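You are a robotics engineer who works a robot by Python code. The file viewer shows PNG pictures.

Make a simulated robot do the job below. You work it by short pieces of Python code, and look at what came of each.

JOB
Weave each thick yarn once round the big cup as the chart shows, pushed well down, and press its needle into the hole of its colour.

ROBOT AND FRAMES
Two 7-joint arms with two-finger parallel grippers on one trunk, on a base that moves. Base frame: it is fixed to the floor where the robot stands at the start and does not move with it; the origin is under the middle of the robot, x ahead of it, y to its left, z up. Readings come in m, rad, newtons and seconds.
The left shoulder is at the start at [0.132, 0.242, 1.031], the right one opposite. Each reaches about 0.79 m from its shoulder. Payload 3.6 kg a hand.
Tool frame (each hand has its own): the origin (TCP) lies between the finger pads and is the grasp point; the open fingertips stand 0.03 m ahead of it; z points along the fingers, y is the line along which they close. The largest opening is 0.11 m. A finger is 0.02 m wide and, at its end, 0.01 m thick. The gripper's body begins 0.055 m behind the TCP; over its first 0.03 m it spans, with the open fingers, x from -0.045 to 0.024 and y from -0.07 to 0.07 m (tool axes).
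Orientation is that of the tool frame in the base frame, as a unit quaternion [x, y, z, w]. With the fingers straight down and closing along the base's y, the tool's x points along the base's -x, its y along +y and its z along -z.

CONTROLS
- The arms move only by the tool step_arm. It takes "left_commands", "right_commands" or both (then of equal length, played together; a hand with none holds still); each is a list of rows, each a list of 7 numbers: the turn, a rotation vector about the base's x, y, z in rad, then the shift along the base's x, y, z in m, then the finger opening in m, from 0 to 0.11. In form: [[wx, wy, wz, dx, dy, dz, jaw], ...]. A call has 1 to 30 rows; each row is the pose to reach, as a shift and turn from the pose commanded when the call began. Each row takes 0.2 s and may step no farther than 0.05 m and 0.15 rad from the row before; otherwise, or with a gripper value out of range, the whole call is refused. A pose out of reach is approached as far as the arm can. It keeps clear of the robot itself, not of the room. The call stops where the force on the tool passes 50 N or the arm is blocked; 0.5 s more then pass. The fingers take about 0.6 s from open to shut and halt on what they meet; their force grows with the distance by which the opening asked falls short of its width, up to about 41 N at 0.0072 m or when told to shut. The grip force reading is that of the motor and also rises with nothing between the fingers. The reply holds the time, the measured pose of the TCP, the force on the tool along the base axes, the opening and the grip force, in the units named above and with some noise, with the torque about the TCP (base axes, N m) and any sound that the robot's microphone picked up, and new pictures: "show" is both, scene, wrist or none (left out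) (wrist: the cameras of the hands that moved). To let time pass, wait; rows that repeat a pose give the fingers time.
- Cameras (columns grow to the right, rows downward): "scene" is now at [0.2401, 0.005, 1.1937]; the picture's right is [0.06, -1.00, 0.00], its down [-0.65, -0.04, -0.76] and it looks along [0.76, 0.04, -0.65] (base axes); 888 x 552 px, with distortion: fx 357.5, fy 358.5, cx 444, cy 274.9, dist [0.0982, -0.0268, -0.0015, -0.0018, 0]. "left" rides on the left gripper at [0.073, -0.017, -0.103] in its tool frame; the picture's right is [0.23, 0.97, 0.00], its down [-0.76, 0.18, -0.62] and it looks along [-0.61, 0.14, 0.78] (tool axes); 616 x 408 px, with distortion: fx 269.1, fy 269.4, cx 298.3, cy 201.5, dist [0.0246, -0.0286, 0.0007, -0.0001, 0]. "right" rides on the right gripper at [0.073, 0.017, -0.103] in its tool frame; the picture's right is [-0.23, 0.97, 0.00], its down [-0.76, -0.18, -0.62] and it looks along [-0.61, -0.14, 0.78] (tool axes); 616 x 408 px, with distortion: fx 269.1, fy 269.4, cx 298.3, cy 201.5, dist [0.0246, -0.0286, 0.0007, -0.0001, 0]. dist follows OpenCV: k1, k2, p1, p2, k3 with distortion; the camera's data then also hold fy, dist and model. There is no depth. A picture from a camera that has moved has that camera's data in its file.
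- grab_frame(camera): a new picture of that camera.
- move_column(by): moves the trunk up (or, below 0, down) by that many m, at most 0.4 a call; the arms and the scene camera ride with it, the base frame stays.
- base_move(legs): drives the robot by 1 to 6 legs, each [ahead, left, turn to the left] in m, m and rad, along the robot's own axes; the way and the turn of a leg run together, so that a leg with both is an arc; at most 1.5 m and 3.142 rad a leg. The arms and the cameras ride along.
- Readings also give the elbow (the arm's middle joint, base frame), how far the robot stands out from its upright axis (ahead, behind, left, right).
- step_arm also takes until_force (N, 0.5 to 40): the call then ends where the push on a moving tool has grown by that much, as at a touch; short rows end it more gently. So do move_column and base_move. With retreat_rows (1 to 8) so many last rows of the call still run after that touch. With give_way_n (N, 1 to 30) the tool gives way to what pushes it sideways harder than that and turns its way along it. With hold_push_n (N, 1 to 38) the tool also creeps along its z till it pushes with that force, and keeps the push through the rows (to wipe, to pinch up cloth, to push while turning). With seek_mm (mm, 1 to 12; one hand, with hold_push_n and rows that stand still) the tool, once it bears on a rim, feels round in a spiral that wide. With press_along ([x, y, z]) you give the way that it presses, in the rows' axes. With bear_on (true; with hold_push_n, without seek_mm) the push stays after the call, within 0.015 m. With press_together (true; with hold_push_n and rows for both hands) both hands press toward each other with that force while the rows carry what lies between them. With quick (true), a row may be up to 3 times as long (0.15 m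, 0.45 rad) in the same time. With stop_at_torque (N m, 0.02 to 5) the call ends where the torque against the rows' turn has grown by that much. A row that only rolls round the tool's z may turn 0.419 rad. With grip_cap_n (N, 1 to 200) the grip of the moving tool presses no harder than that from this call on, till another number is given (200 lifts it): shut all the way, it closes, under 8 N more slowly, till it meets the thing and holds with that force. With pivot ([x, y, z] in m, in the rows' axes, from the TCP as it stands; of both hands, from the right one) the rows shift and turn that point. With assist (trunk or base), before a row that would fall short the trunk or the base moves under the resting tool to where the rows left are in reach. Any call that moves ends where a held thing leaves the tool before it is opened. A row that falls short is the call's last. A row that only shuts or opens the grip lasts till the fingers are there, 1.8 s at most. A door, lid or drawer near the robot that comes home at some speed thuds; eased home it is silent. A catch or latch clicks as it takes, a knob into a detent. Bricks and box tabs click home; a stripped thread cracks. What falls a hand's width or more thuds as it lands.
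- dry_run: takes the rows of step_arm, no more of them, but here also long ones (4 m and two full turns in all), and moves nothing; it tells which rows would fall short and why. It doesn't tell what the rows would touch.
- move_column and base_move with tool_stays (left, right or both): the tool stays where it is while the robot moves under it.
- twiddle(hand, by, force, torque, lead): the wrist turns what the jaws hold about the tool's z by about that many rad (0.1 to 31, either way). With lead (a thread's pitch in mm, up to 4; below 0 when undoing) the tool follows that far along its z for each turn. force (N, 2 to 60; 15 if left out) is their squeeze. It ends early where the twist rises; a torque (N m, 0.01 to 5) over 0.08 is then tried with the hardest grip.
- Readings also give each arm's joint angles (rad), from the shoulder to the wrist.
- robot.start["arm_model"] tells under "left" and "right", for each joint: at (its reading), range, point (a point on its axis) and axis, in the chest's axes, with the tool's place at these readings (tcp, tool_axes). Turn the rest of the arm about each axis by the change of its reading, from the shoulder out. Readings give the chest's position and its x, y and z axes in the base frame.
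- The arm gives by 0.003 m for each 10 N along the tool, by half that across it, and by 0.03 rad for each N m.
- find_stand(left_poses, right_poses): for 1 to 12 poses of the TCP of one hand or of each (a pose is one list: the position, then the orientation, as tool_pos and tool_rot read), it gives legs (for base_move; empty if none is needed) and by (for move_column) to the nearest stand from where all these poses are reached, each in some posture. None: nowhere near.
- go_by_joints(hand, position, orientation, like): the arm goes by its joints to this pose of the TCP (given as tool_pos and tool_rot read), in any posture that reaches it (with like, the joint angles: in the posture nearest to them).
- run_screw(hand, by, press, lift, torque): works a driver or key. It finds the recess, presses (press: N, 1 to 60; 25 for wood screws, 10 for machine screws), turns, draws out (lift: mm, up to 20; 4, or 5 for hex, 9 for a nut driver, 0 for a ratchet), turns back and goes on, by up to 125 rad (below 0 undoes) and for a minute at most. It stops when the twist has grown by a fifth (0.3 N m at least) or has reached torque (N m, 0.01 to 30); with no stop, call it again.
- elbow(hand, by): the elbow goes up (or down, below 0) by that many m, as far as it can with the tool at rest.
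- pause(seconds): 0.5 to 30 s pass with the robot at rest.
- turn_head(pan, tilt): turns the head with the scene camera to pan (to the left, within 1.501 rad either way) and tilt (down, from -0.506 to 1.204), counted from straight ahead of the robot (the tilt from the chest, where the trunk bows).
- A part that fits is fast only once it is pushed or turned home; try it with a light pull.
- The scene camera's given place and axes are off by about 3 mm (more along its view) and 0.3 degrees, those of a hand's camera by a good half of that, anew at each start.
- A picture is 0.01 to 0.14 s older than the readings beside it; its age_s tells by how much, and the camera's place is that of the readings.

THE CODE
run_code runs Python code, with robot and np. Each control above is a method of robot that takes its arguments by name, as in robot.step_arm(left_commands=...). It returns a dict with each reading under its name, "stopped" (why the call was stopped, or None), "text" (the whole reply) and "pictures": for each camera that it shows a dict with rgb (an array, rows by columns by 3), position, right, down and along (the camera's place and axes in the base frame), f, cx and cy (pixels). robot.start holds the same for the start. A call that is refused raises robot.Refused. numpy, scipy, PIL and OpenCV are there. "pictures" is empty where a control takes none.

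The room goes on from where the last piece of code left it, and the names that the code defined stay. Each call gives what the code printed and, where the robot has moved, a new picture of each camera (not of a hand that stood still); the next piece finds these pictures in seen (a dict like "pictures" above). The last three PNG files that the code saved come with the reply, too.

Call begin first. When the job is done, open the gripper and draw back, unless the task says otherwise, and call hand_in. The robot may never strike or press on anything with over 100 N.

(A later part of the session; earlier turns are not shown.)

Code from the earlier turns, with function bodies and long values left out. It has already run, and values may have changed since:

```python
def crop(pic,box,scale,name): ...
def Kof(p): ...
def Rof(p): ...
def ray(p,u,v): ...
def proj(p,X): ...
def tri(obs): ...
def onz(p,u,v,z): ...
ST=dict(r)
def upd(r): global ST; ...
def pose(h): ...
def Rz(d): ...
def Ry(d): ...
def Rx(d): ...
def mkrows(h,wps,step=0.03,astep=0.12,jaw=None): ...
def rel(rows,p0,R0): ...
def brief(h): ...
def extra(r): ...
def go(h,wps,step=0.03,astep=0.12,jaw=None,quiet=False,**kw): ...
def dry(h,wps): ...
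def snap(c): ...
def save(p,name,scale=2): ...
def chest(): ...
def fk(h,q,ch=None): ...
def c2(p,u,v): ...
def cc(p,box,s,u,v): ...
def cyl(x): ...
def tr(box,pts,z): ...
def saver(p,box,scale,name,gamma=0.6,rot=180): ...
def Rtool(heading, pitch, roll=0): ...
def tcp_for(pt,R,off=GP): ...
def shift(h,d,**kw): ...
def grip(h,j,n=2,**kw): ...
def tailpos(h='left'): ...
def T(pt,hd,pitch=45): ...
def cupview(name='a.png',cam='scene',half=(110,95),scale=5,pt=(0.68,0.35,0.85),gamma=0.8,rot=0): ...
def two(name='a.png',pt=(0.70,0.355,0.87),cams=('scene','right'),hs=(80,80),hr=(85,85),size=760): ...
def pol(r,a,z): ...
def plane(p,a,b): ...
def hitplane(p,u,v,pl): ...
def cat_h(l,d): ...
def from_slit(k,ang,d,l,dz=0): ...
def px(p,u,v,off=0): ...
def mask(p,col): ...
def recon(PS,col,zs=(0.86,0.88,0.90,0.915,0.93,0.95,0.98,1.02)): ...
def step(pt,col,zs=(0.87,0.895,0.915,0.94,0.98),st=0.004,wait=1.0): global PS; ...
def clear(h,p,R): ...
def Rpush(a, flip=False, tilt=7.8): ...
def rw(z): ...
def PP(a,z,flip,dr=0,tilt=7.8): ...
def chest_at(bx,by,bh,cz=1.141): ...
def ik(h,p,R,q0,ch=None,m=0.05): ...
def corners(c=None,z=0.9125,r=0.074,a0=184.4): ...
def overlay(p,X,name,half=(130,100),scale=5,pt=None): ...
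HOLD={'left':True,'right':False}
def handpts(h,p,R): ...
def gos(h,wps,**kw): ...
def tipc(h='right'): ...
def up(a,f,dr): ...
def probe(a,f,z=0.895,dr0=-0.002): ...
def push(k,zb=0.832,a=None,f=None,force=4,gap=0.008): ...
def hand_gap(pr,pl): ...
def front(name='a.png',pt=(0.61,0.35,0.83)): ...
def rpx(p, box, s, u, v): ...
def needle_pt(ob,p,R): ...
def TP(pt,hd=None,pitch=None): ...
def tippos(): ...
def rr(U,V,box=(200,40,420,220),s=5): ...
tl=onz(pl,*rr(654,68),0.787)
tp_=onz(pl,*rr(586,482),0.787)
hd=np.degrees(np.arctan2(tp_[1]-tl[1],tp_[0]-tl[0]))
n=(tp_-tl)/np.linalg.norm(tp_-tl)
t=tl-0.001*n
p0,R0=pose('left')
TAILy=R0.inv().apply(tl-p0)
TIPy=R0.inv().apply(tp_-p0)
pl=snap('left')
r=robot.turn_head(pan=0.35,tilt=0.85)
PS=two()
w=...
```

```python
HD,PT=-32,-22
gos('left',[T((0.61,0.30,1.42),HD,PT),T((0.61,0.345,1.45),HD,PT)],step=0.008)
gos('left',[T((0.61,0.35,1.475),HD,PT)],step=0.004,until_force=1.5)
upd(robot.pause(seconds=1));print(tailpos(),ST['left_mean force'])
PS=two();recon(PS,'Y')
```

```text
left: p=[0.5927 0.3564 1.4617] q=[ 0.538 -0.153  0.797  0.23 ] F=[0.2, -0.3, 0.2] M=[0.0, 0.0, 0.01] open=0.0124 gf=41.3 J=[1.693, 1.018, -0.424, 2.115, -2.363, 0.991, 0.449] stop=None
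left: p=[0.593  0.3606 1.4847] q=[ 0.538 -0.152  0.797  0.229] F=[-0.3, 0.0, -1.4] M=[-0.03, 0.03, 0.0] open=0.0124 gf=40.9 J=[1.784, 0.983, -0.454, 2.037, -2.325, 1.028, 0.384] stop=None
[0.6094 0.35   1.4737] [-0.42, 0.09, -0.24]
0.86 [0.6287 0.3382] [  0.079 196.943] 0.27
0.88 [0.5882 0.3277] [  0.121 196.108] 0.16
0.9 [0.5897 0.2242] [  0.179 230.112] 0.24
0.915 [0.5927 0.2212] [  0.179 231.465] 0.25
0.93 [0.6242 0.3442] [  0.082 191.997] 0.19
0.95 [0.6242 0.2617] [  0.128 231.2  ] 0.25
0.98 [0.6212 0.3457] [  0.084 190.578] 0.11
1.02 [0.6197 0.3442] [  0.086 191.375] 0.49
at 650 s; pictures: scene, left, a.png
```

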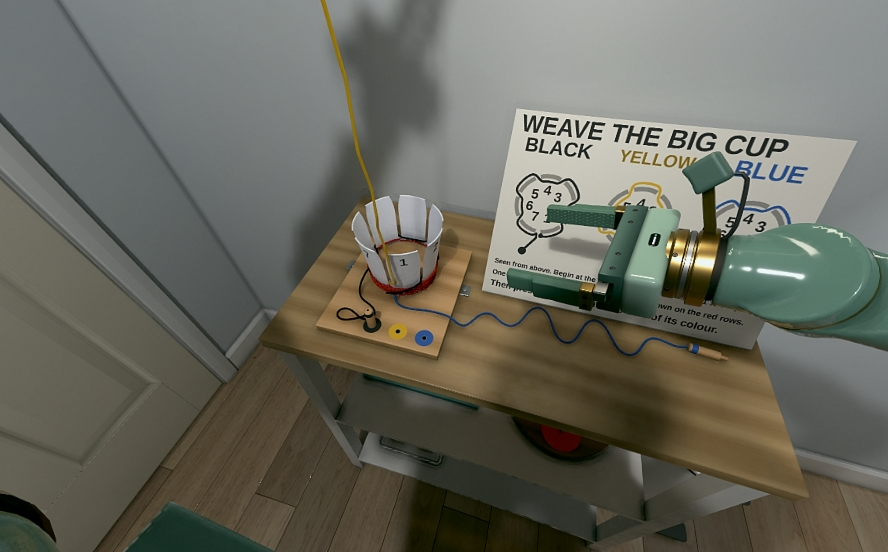

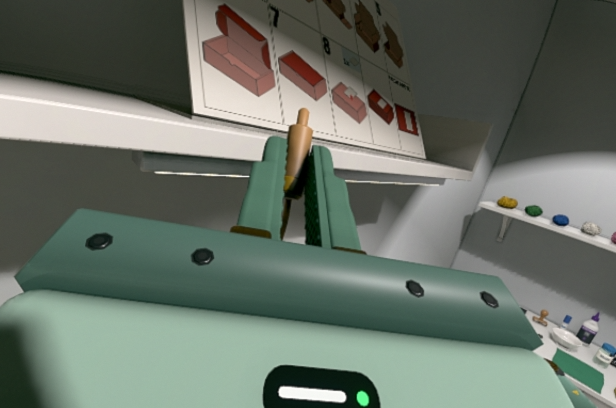

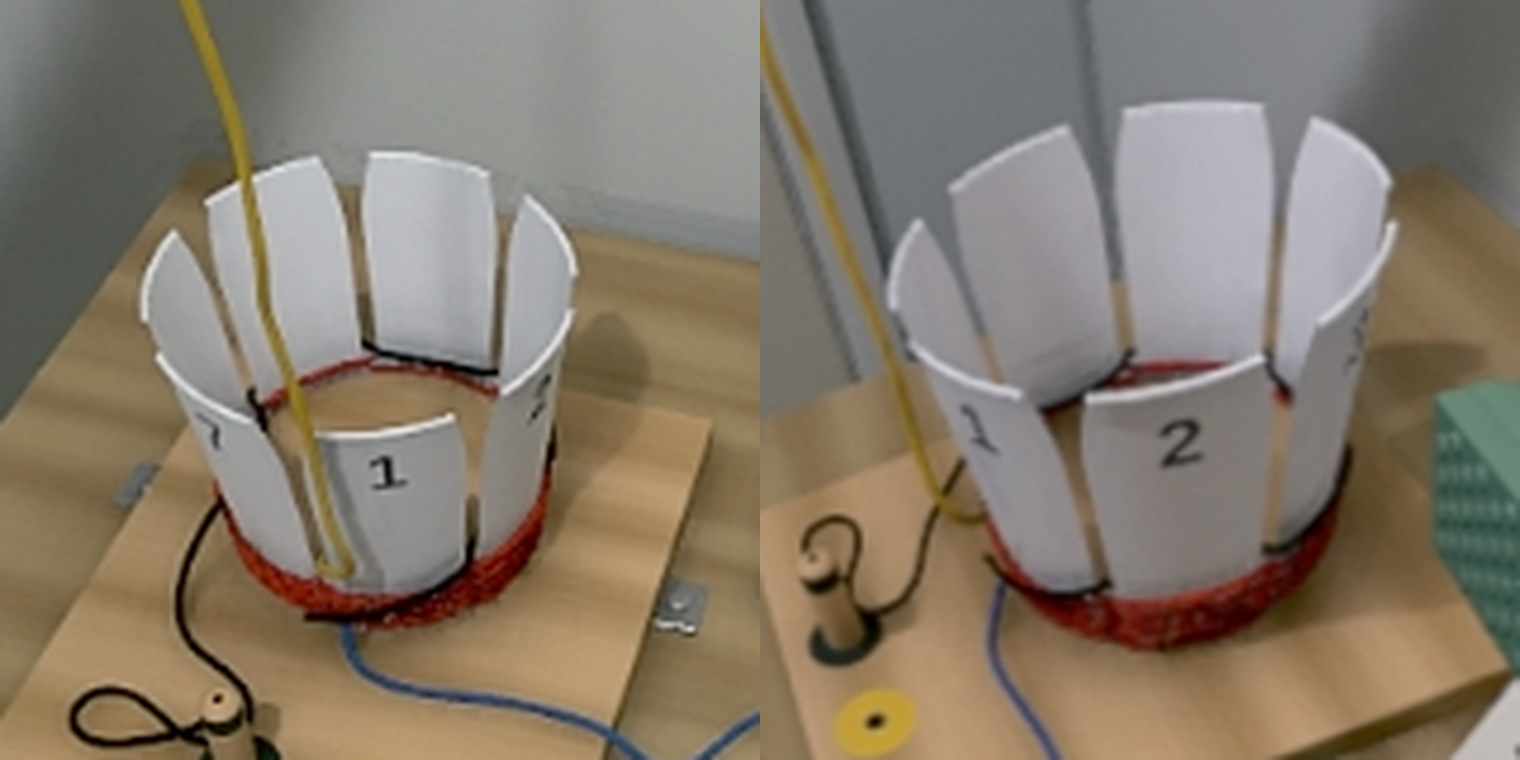

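```python
gos('left',[T((0.615,0.356,1.52),HD,PT)],step=0.003,until_force=1.5)
upd(robot.pause(seconds=1));print(tailpos(),ST['left_mean force'])
PS=two();recon(PS,'Y')
```

```text
["stopped in row 10 (left hand): the force on the tool changed by as much as was asked; the commanded pose now lies on the row's line, as far along as the tool got"]
left: p=[0.5961 0.3629 1.5102] q=[ 0.538 -0.158  0.796  0.226] F=[0.7, -0.5, -1.1] M=[0.06, 0.02, 0.02] open=0.0124 gf=41.1 J=[1.88, 0.939, -0.49, 1.941, -2.292, 1.063, 0.304] stop=stopped in row 10 (left hand): the force on the tool changed by as much as was asked; the commanded pose now lies on the row's line, as far along as the tool got
[0.6125 0.3528 1.4987] [0.25, 0.04, -1.3]
0.86 [0.5987 0.3382] [  0.108 192.299] 0.02
0.88 [0.7007 0.2347] [  0.127 268.415] 0.18
0.9 [0.5987 0.2242] [  0.173 232.401] 0.2
0.915 [0.5927 0.2212] [  0.179 231.465] 0.23
0.93 [0.6257 0.2632] [  0.126 231.305] 0.02
0.95 [0.6437 0.3577] [  0.061 183.311] 0.03
0.98 [0.6422 0.3562] [  0.062 184.611] 0.06
1.02 [0.6407 0.3577] [  0.064 183.155] 0.35
at 653 s; pictures: scene, left, a.png
```

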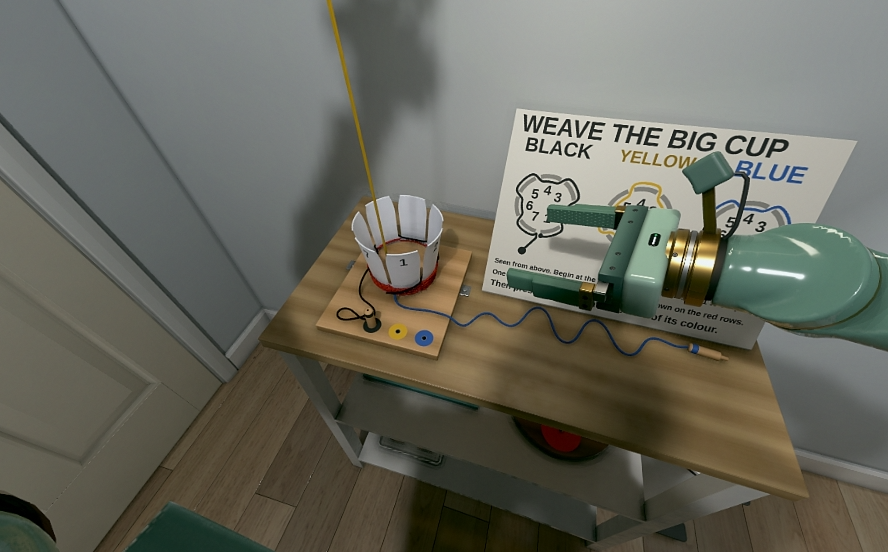

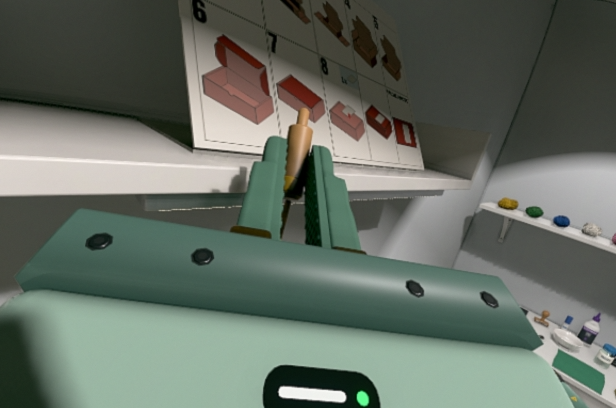

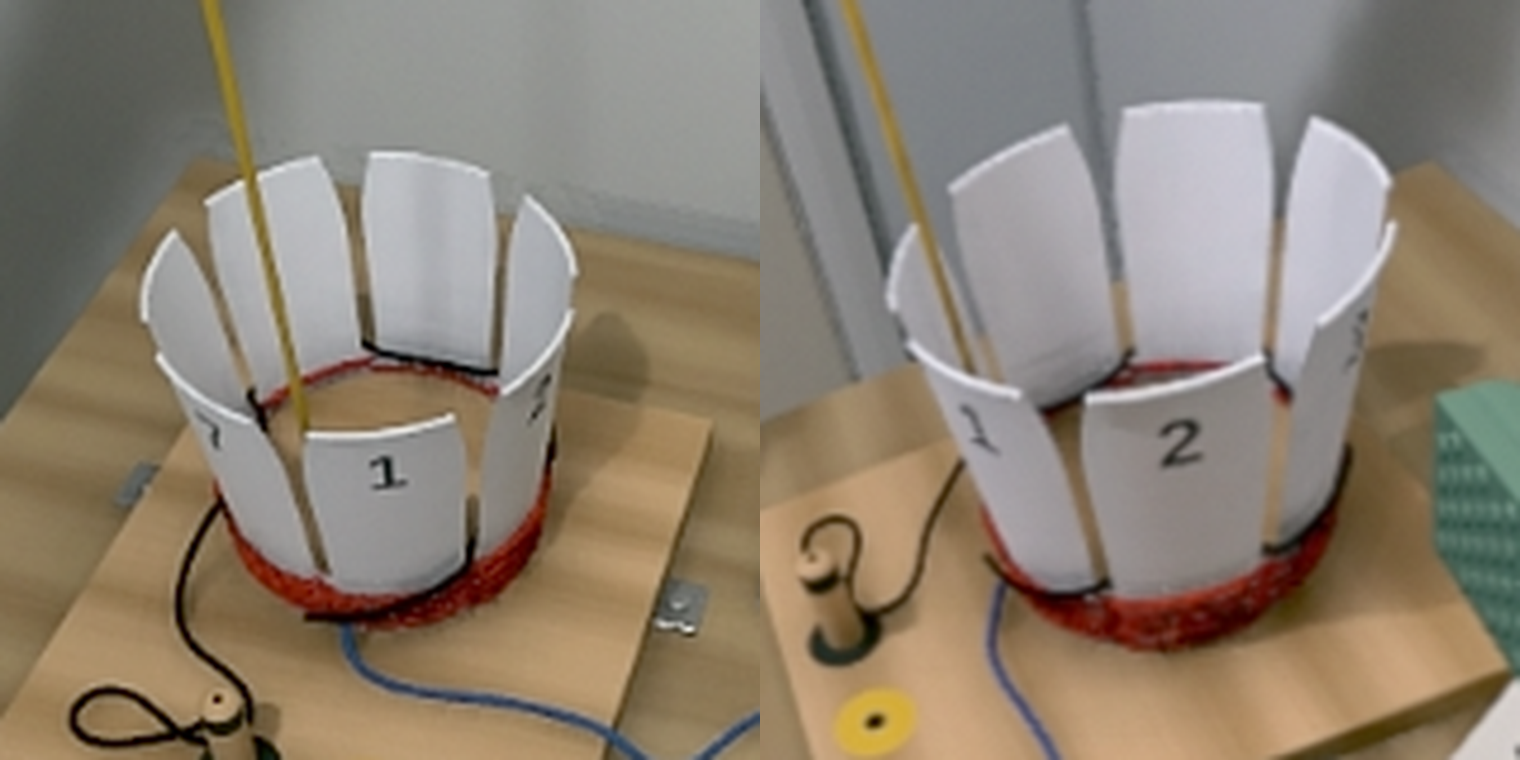

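```python
AY=np.array([0.652,0.357,0.835])
def sph(x,y,R=0.655,A=AY): return (x,y,A[2]+np.sqrt(R*R-(x-A[0])**2-(y-A[1])**2))
pts=[sph(0.615,0.30),sph(0.615,0.2),sph(0.62,0.1),sph(0.625,0.0),sph(0.69,-0.005),sph(0.76,0.005)]
print(np.round(pts,3))
for hd_,pt_ in [(-32,-22),(-32,-10),(-45,-22),(-45,-10),(-20,-22),(-60,-10)]:
    w=[T(q,hd_,pt_) for q in pts]
    print(hd_,pt_,dry('left',w)[:300],[round(clear('left',*x)['shelf'],3) for x in w])
print(ST['chest position'])
```

```text
[[ 0.615  0.3    1.486]
 [ 0.615  0.2    1.47 ]
 [ 0.62   0.1    1.437]
 [ 0.625  0.     1.383]
 [ 0.69  -0.005  1.38 ]
 [ 0.76   0.005  1.377]]
-32 -22 left hand would fall short: row 3, 4, 5, 6 (row 3: joint 5 at its end (1 is at the shoulder); short by 0.089 m and 0.0 rad; another posture of the arm reaches the last pose; with assist the robot looks for a place from which the rows are in reach) [np.float64(0.033), np.float64(0.04), np.float64(0.042), np.float64(0.051), np.float64(0.027), np.float64(0.028)]
-32 -10 left hand would fall short: row 5, 6 (row 5: joint 5 at its end (1 is at the shoulder); short by 0.022 m and 0.0 rad; another posture of the arm reaches the last pose; with assist the robot looks for a place from which the rows are in reach) [np.float64(0.025), np.float64(0.032), np.float64(0.034), np.float64(0.048), np.float64(0.032), np.float64(0.002)]
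-45 -22 left hand would fall short: row 3, 4, 5, 6 (row 3: joint 5 at its end (1 is at the shoulder); short by 0.02 m and 0.0 rad; another posture of the arm reaches the last pose; with assist the robot looks for a place from which the rows are in reach) [np.float64(0.036), np.float64(0.043), np.float64(0.045), np.float64(0.054), np.float64(0.027), np.float64(0.016)]
-45 -10 left hand would fall short: row 4, 5 (row 4: joint 5 at its end (1 is at the shoulder); short by 0.009 m and 0.0 rad; another posture of the arm reaches the last pose; with assist the robot looks for a place from which the rows are in reach) [np.float64(0.03), np.float64(0.037), np.float64(0.039), np.float64(0.051), np.float64(0.032), np.float64(-0.013)]
-20 -22 left hand would fall short: row 2, 3, 4, 5, 6 (row 2: joint 1, 5 at its end (1 is at the shoulder); short by 0.021 m and 0.0 rad; another posture of the arm reaches the last pose; with assist the robot looks for a place from which the rows are in reach) [np.float64(0.031), np.float64(0.038), np.float64(0.04), np.float64(0.049), np.float64(0.027), np.float64(0.03)]
-60 -10 every row is in reach [np.float64(0.022), np.float64(0.03), np.float64(0.032), np.float64(0.057), np.float64(0.016), np.float64(-0.014)]
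[0.2067, 0.1108, 1.1431]
at 653 s; pictures: scene
```

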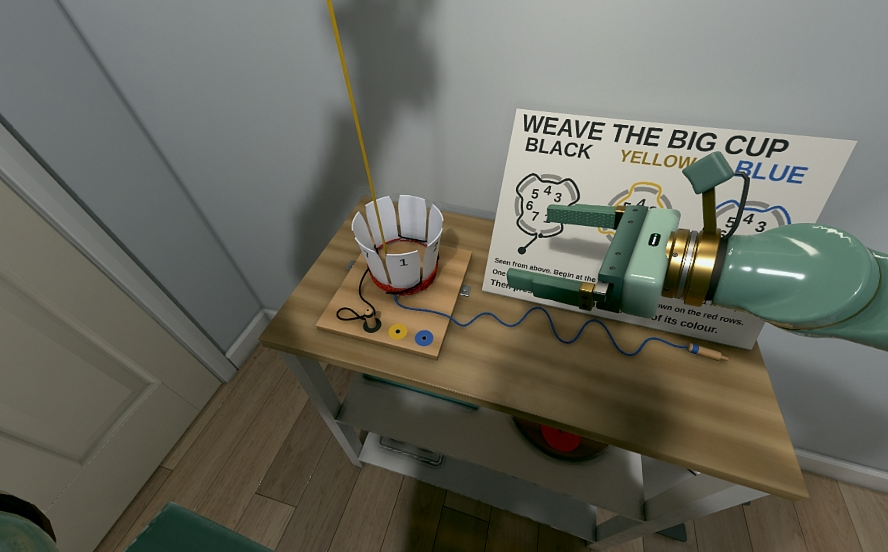

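```python
pts=[sph(0.612,0.30),sph(0.612,0.2),sph(0.615,0.1),sph(0.625,0.0),sph(0.64,-0.04),sph(0.70,-0.04),sph(0.76,-0.03)]
print(np.round(pts,3))
for hd_,pt_ in [(-60,-10),(-60,-16),(-65,-20),(-70,-22),(-55,-5)]:
    w=[T(pts[0],-40,-20),T(pts[1],-50,-18)]+[T(q,hd_,pt_) for q in pts[2:]]
    print(hd_,pt_,dry('left',w)[:200],[float(round(clear('left',*x)['shelf'],3)) for x in w])
```

```text
[[ 0.612  0.3    1.486]
 [ 0.612  0.2    1.47 ]
 [ 0.615  0.1    1.436]
 [ 0.625  0.     1.383]
 [ 0.64  -0.04   1.356]
 [ 0.7   -0.04   1.354]
 [ 0.76  -0.03   1.352]]
-60 -10 every row is in reach [0.037, 0.046, 0.037, 0.057, 0.068, 0.024, 0.011]
-60 -16 every row is in reach [0.037, 0.046, 0.038, 0.057, 0.067, 0.036, 0.025]
-65 -20 every row is in reach [0.037, 0.046, 0.031, 0.06, 0.067, 0.039, 0.034]
-70 -22 every row is in reach [0.037, 0.046, 0.024, 0.062, 0.068, 0.04, 0.039]
-55 -5 every row is in reach [0.037, 0.046, 0.044, 0.055, 0.068, 0.022, -0.001]
at 653 s; pictures: scene
```

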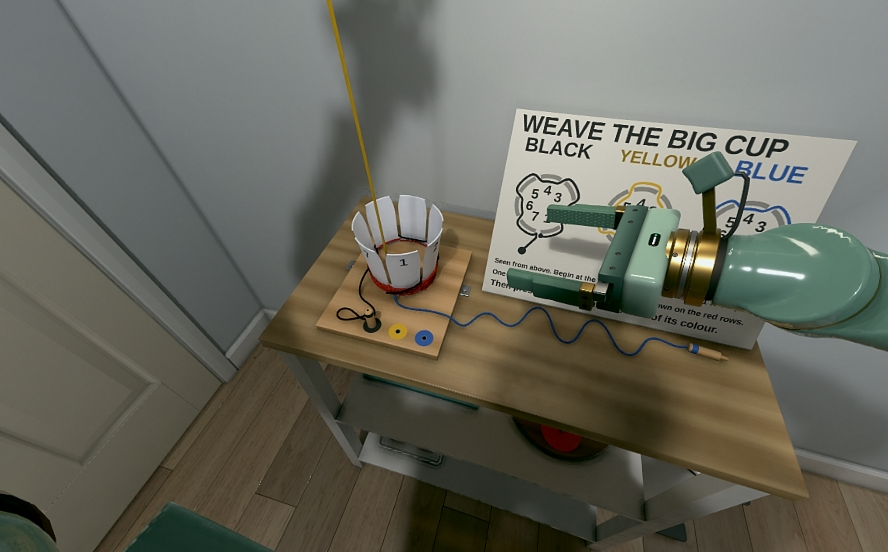

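```python
gos('right',[((0.60,0.08,0.98),Rtool(75,12))],step=0.02,quiet=True)
HD,PT=-62,-17
gos('left',[T(pts[0],-40,-20),T(sph(0.612,0.25),-45,-19),T(pts[1],-50,-18),T(sph(0.613,0.15),-56,-18),T(pts[2],HD,PT)],step=0.006)
upd(robot.pause(seconds=0.5));PS=two();recon(PS,'Y')
```

```text
left: p=[0.6062 0.1154 1.4481] q=[ 0.509 -0.303  0.691  0.415] F=[0.1, -0.7, -0.2] M=[0.06, -0.01, -0.01] open=0.0123 gf=40.9 J=[1.778, 0.405, -0.653, 1.908, -2.344, 0.867, 0.393] stop=None
0.86 [0.7052 0.2377] [  0.124 270.464] 0.26
0.88 [0.5867 0.2272] [  0.178 228.754] 0.16
0.9 [0.5897 0.2242] [  0.179 230.112] 0.09
0.915 [0.5897 0.2212] [  0.181 230.722] 0.07
0.93 [0.6167 0.2212] [  0.165 237.995] 0.22
0.95 [0.6482 0.2917] [  0.089 231.14 ] 0.04
0.98 [0.6452 0.2752] [  0.104 235.548] 0.15
1.02 [0.5642 0.2212] [  0.198 225.   ] 0.0
at 665 s; pictures: scene, right, left, a.png
```

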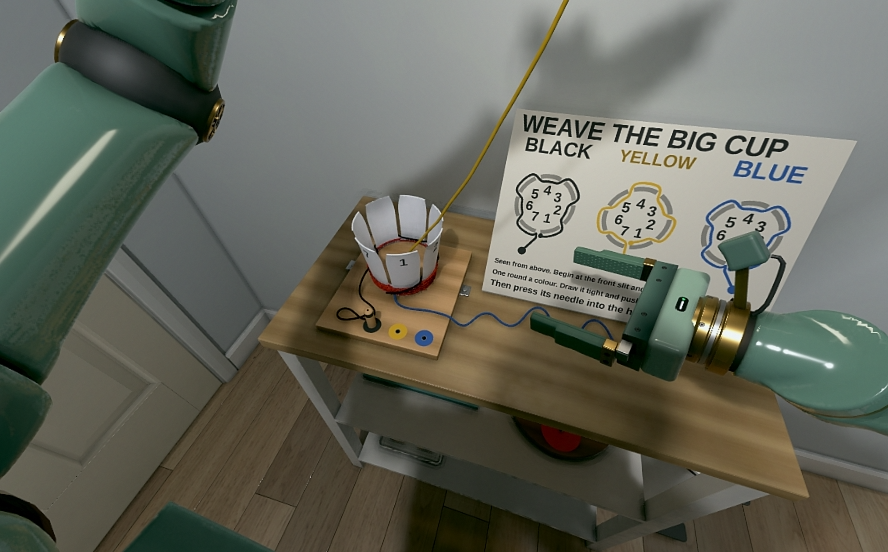

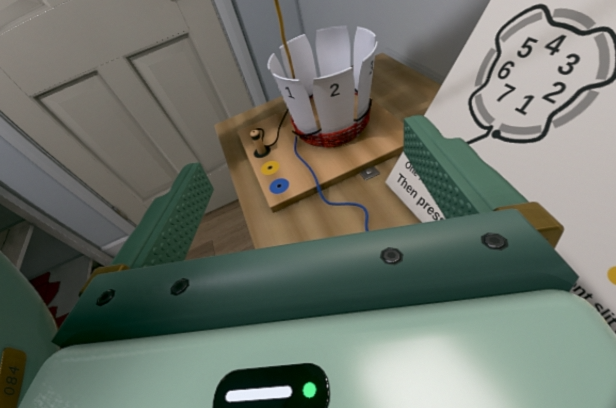

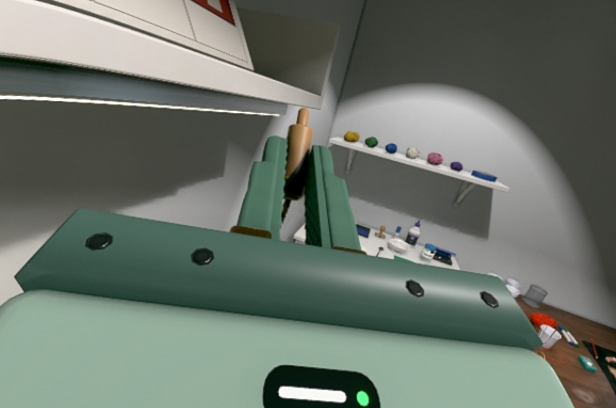

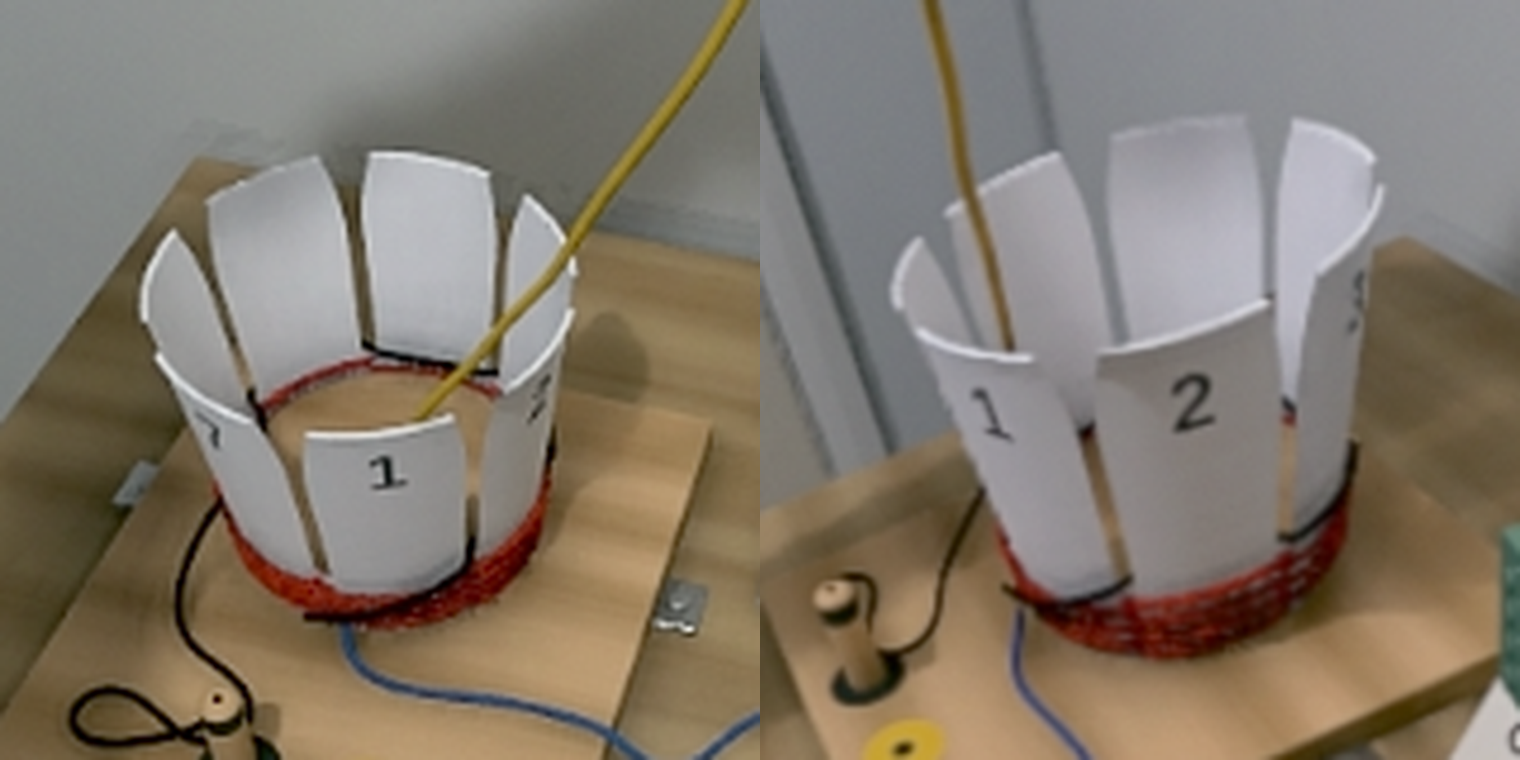

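```python
gos('left',[T(sph(0.635,0.05,0.659),HD,PT),T(sph(0.655,0.0,0.659),HD,PT),T(sph(0.70,-0.025,0.659),HD,PT)],step=0.005)
upd(robot.pause(seconds=0.5));print(tailpos(),ST['left_mean force']);PS=two()
```

```text
left: p=[ 0.6899 -0.0083  1.3833] q=[ 0.51  -0.307  0.687  0.416] F=[0.5, 0.2, 0.5] M=[0.02, 0.0, -0.01] open=0.0123 gf=40.7 J=[1.695, 0.094, -0.831, 1.553, -2.463, 0.59, 0.333] stop=None
[ 0.6983 -0.0246  1.3705] [0.01, -0.35, -0.27]
at 674 s; pictures: scene, left, a.png
```

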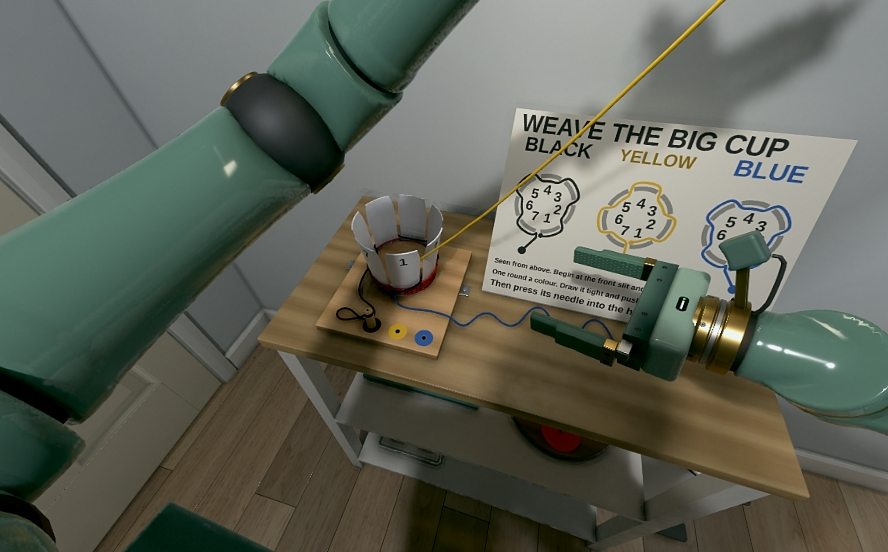

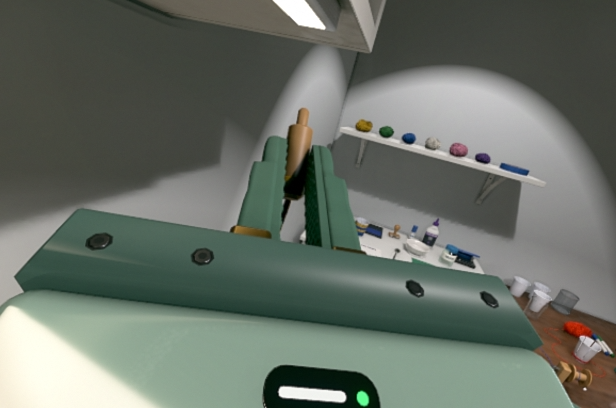

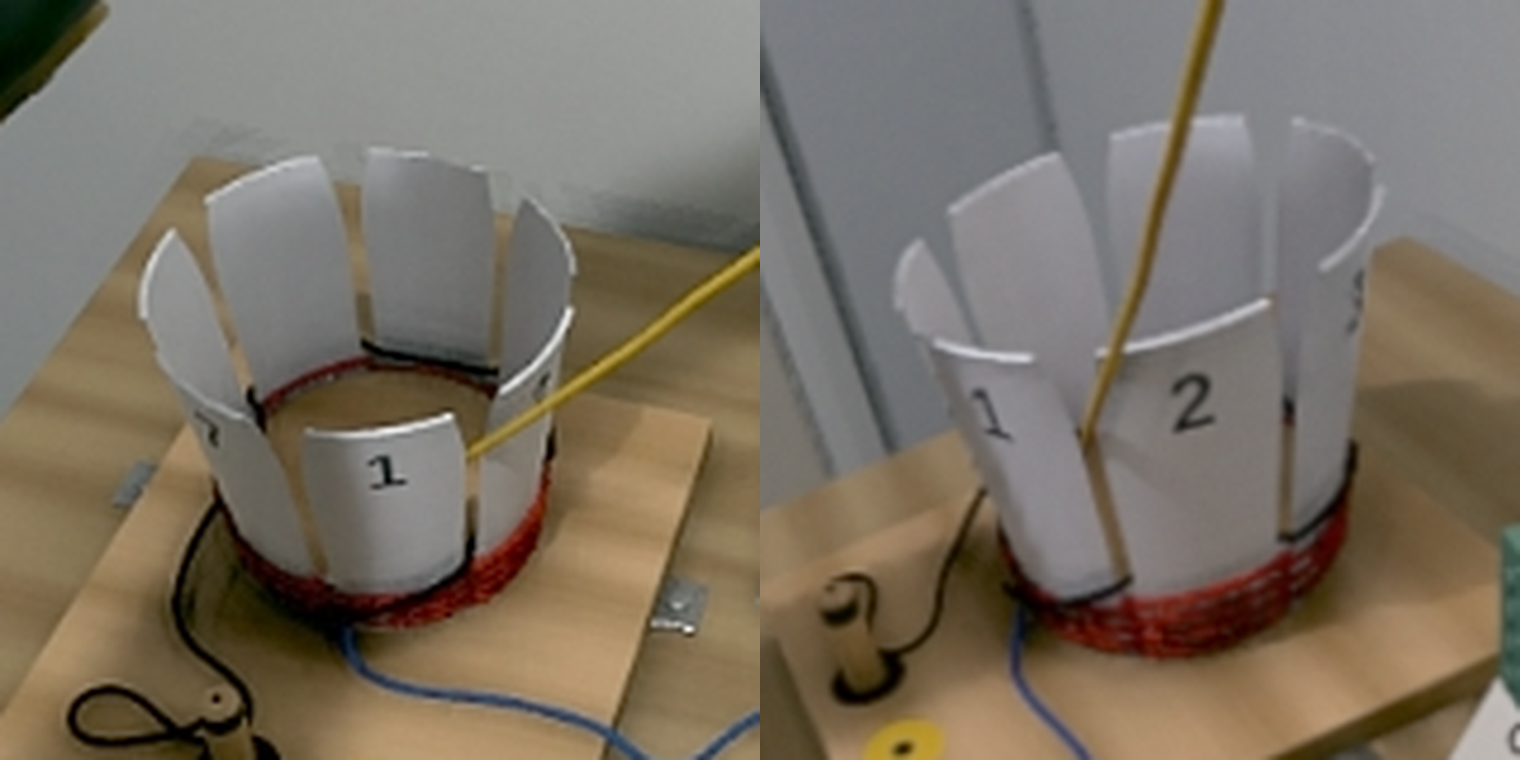

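```python
gos('left',[T((0.71,-0.02,1.31),HD,PT),T((0.72,0.04,1.29),-58,-15)],step=0.005,quiet=True)
HD,PT=-58,-15
upd(robot.pause(seconds=1));print(tailpos(),ST['left_mean force']);PS=two()
```

```text
[0.7214 0.0425 1.29  ] [0.54, -0.05, 0.26]
at 681 s; pictures: scene, left, a.png
```

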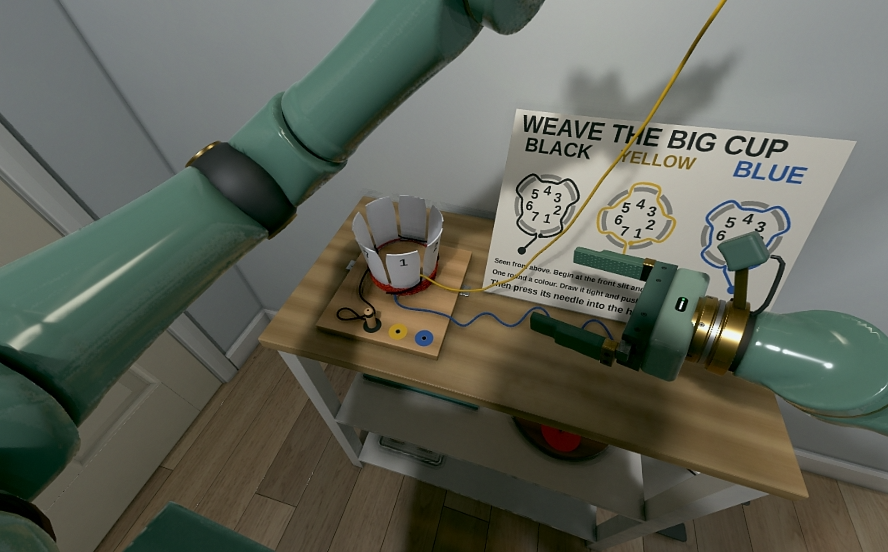

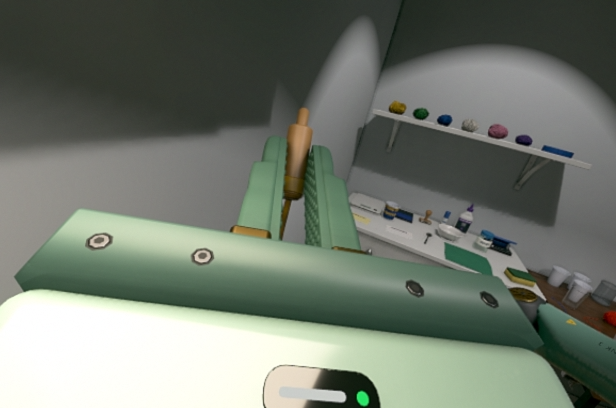

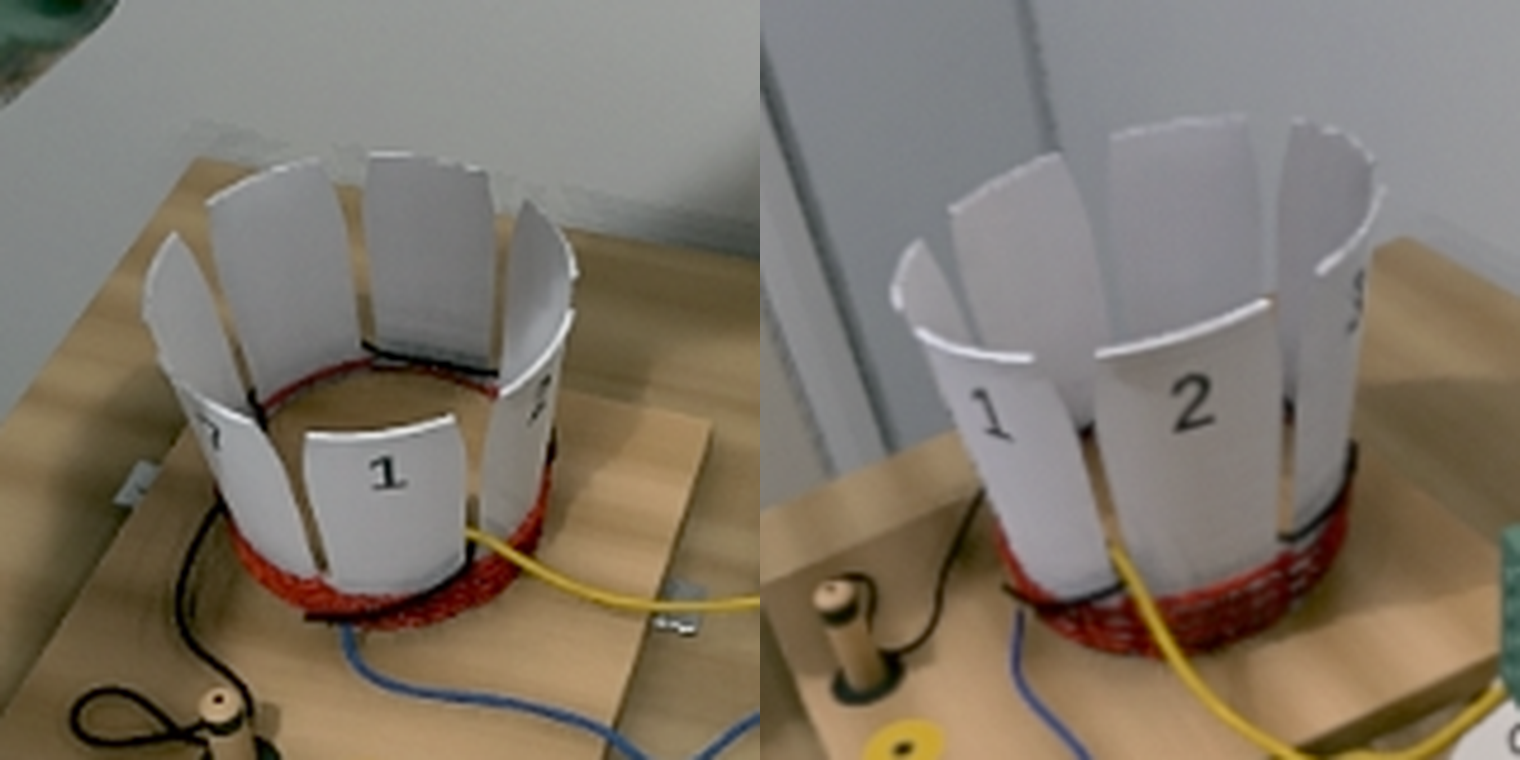

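```python
w=[T((0.76,0.12,1.33),-50,-18),T((0.79,0.20,1.36),-40,-22),T((0.797,0.255,1.373),-32,-22)]
print(dry('left',w),[float(round(clear('left',*x)['shelf'],3)) for x in w])
gos('left',w,step=0.005,quiet=True)
HD,PT=-32,-22
gos('right',[((0.62,0.12,1.02),Rtool(80,15))],step=0.02,quiet=True)
upd(robot.pause(seconds=1));print(tailpos(),ST['left_mean force']);PS=two();recon(PS,'Y',(0.87,0.895,0.915,0.94,0.98))
```

```text
every row is in reach [0.052, 0.032, 0.019]
[0.7969 0.2523 1.3729] [-0.05, 0.11, -0.1]
0.87 [0.7352 0.2707] [  0.096 288.908] 0.9
0.895 [0.7427 0.2662] [  0.103 292.061] 0.74
0.915 [0.7457 0.2617] [  0.108 292.64 ] 0.77
0.94 [0.7577 0.2602] [  0.114 297.91 ] 0.37
0.98 [0.7622 0.2647] [  0.113 301.007] 0.13
at 694 s; pictures: scene, right, left, a.png
```

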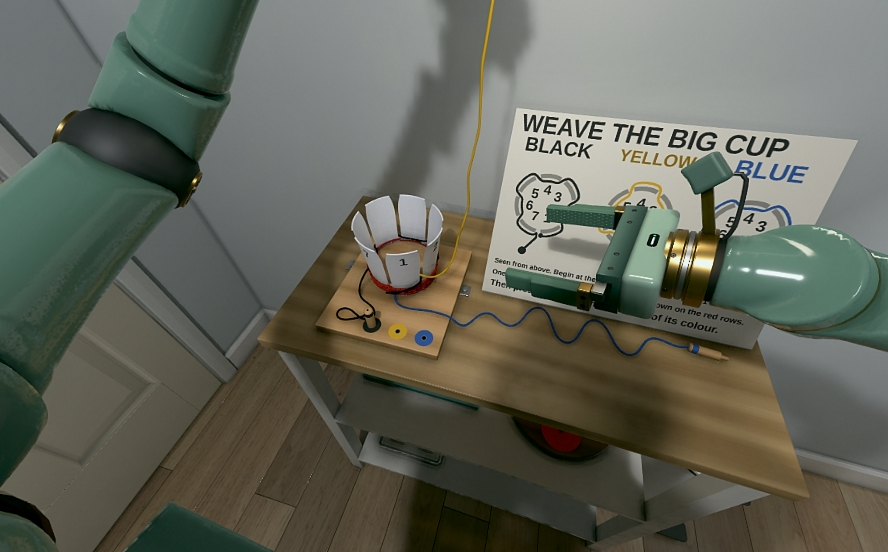

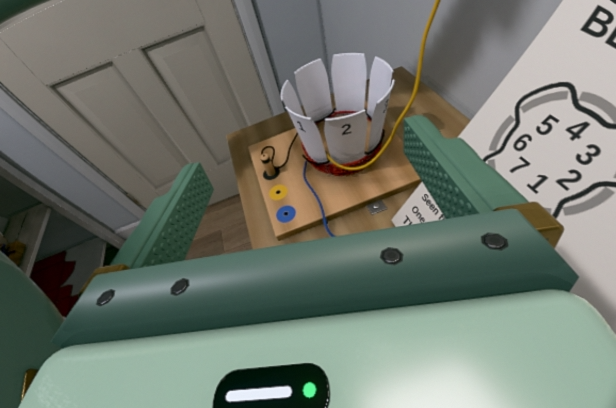

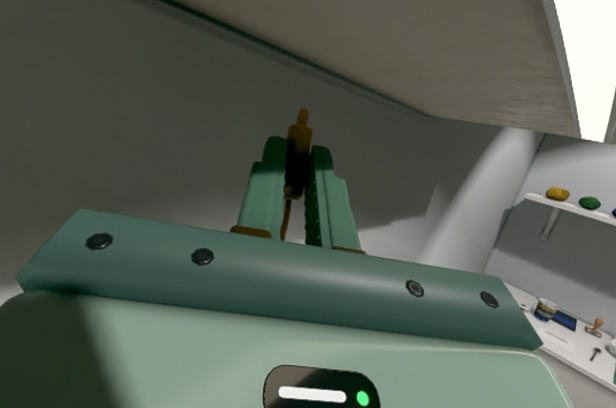

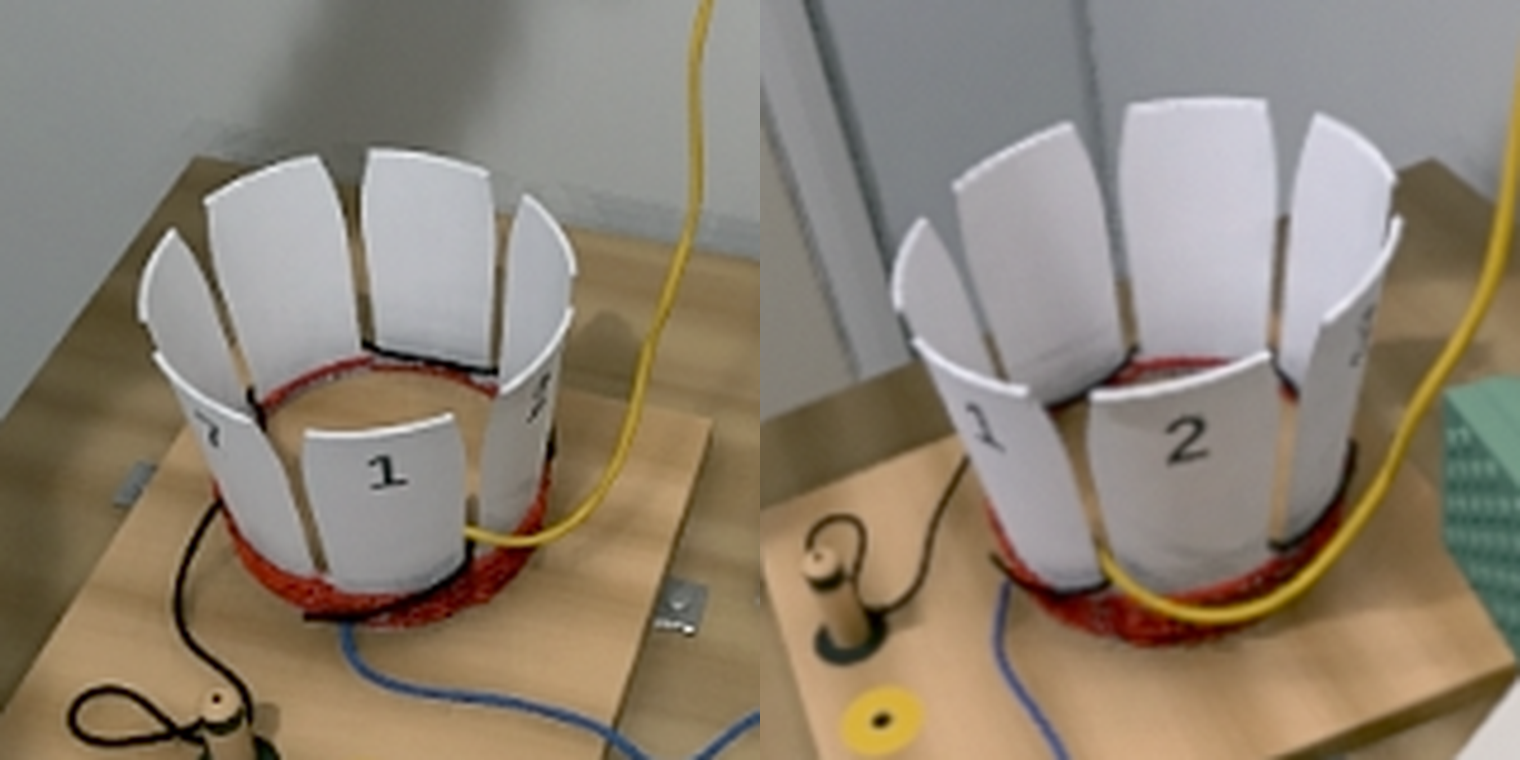

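```python
step((0.777,0.30,1.375),'Y')
```

```text
tail [0.7765 0.3008 1.3745] F [1.0, 0.2, -0.1] J [1.517, 0.702, -0.583, 1.761, -2.496, 0.628, 0.323]
0.87 [0.6647 0.2782] [  0.092 244.55 ] 0.62
0.895 [0.7442 0.2932] [  0.079 300.466] 0.61
0.915 [0.7487 0.2932] [  0.081 303.201] 0.63
0.94 [0.6002 0.2542] [  0.149 225.815] 0.32
0.98 [0.7532 0.2962] [  0.081 307.011] 0.2
at 698 s; pictures: scene, left, a.png
```

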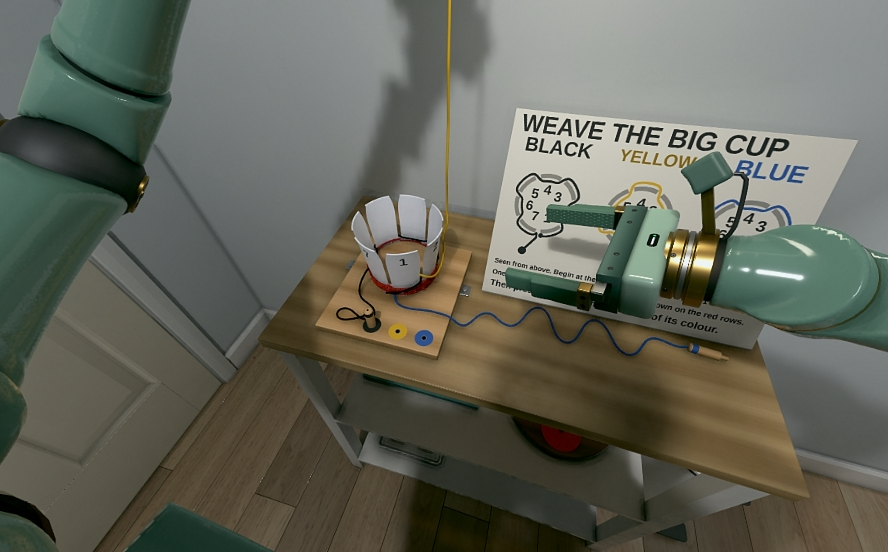

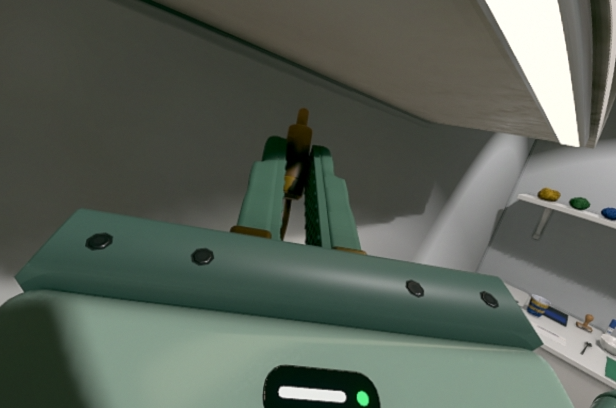

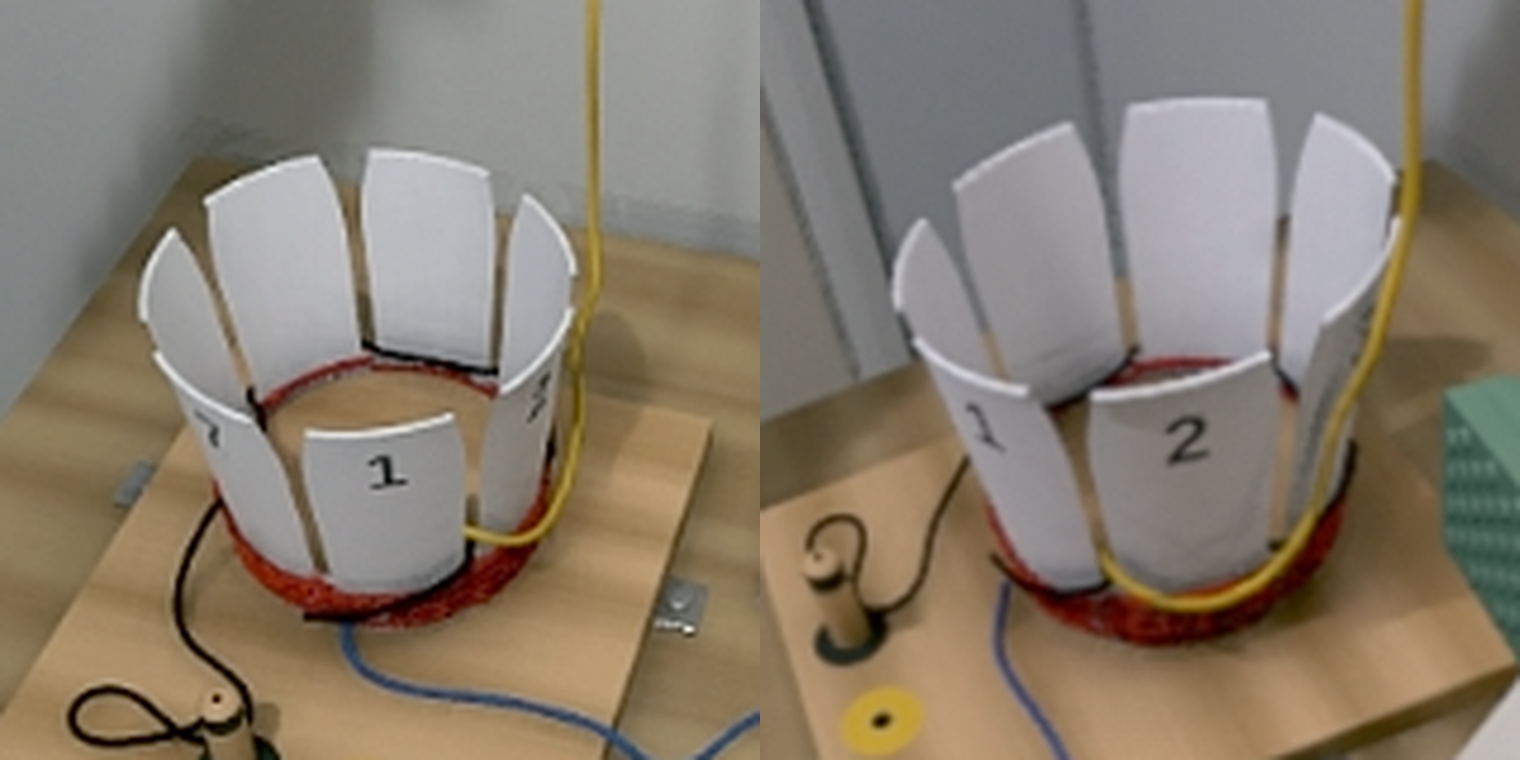

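```python
step((0.745,0.295,1.378),'Y')
```

```text
tail [0.746  0.2946 1.3779] F [0.1, 1.1, -1.2] J [1.492, 0.733, -0.553, 1.892, -2.609, 0.723, 0.41]
0.87 [0.6647 0.2767] [  0.093 244.946] 0.67
0.895 [0.6347 0.2692] [  0.115 232.931] 0.26
0.915 [0.7337 0.2872] [  0.08  291.735] 0.5
0.94 [0.6287 0.2527] [  0.132 235.168] 0.39
0.98 [0.7352 0.2932] [  0.075 294.507] 0.2
at 701 s; pictures: scene, left, a.png
```

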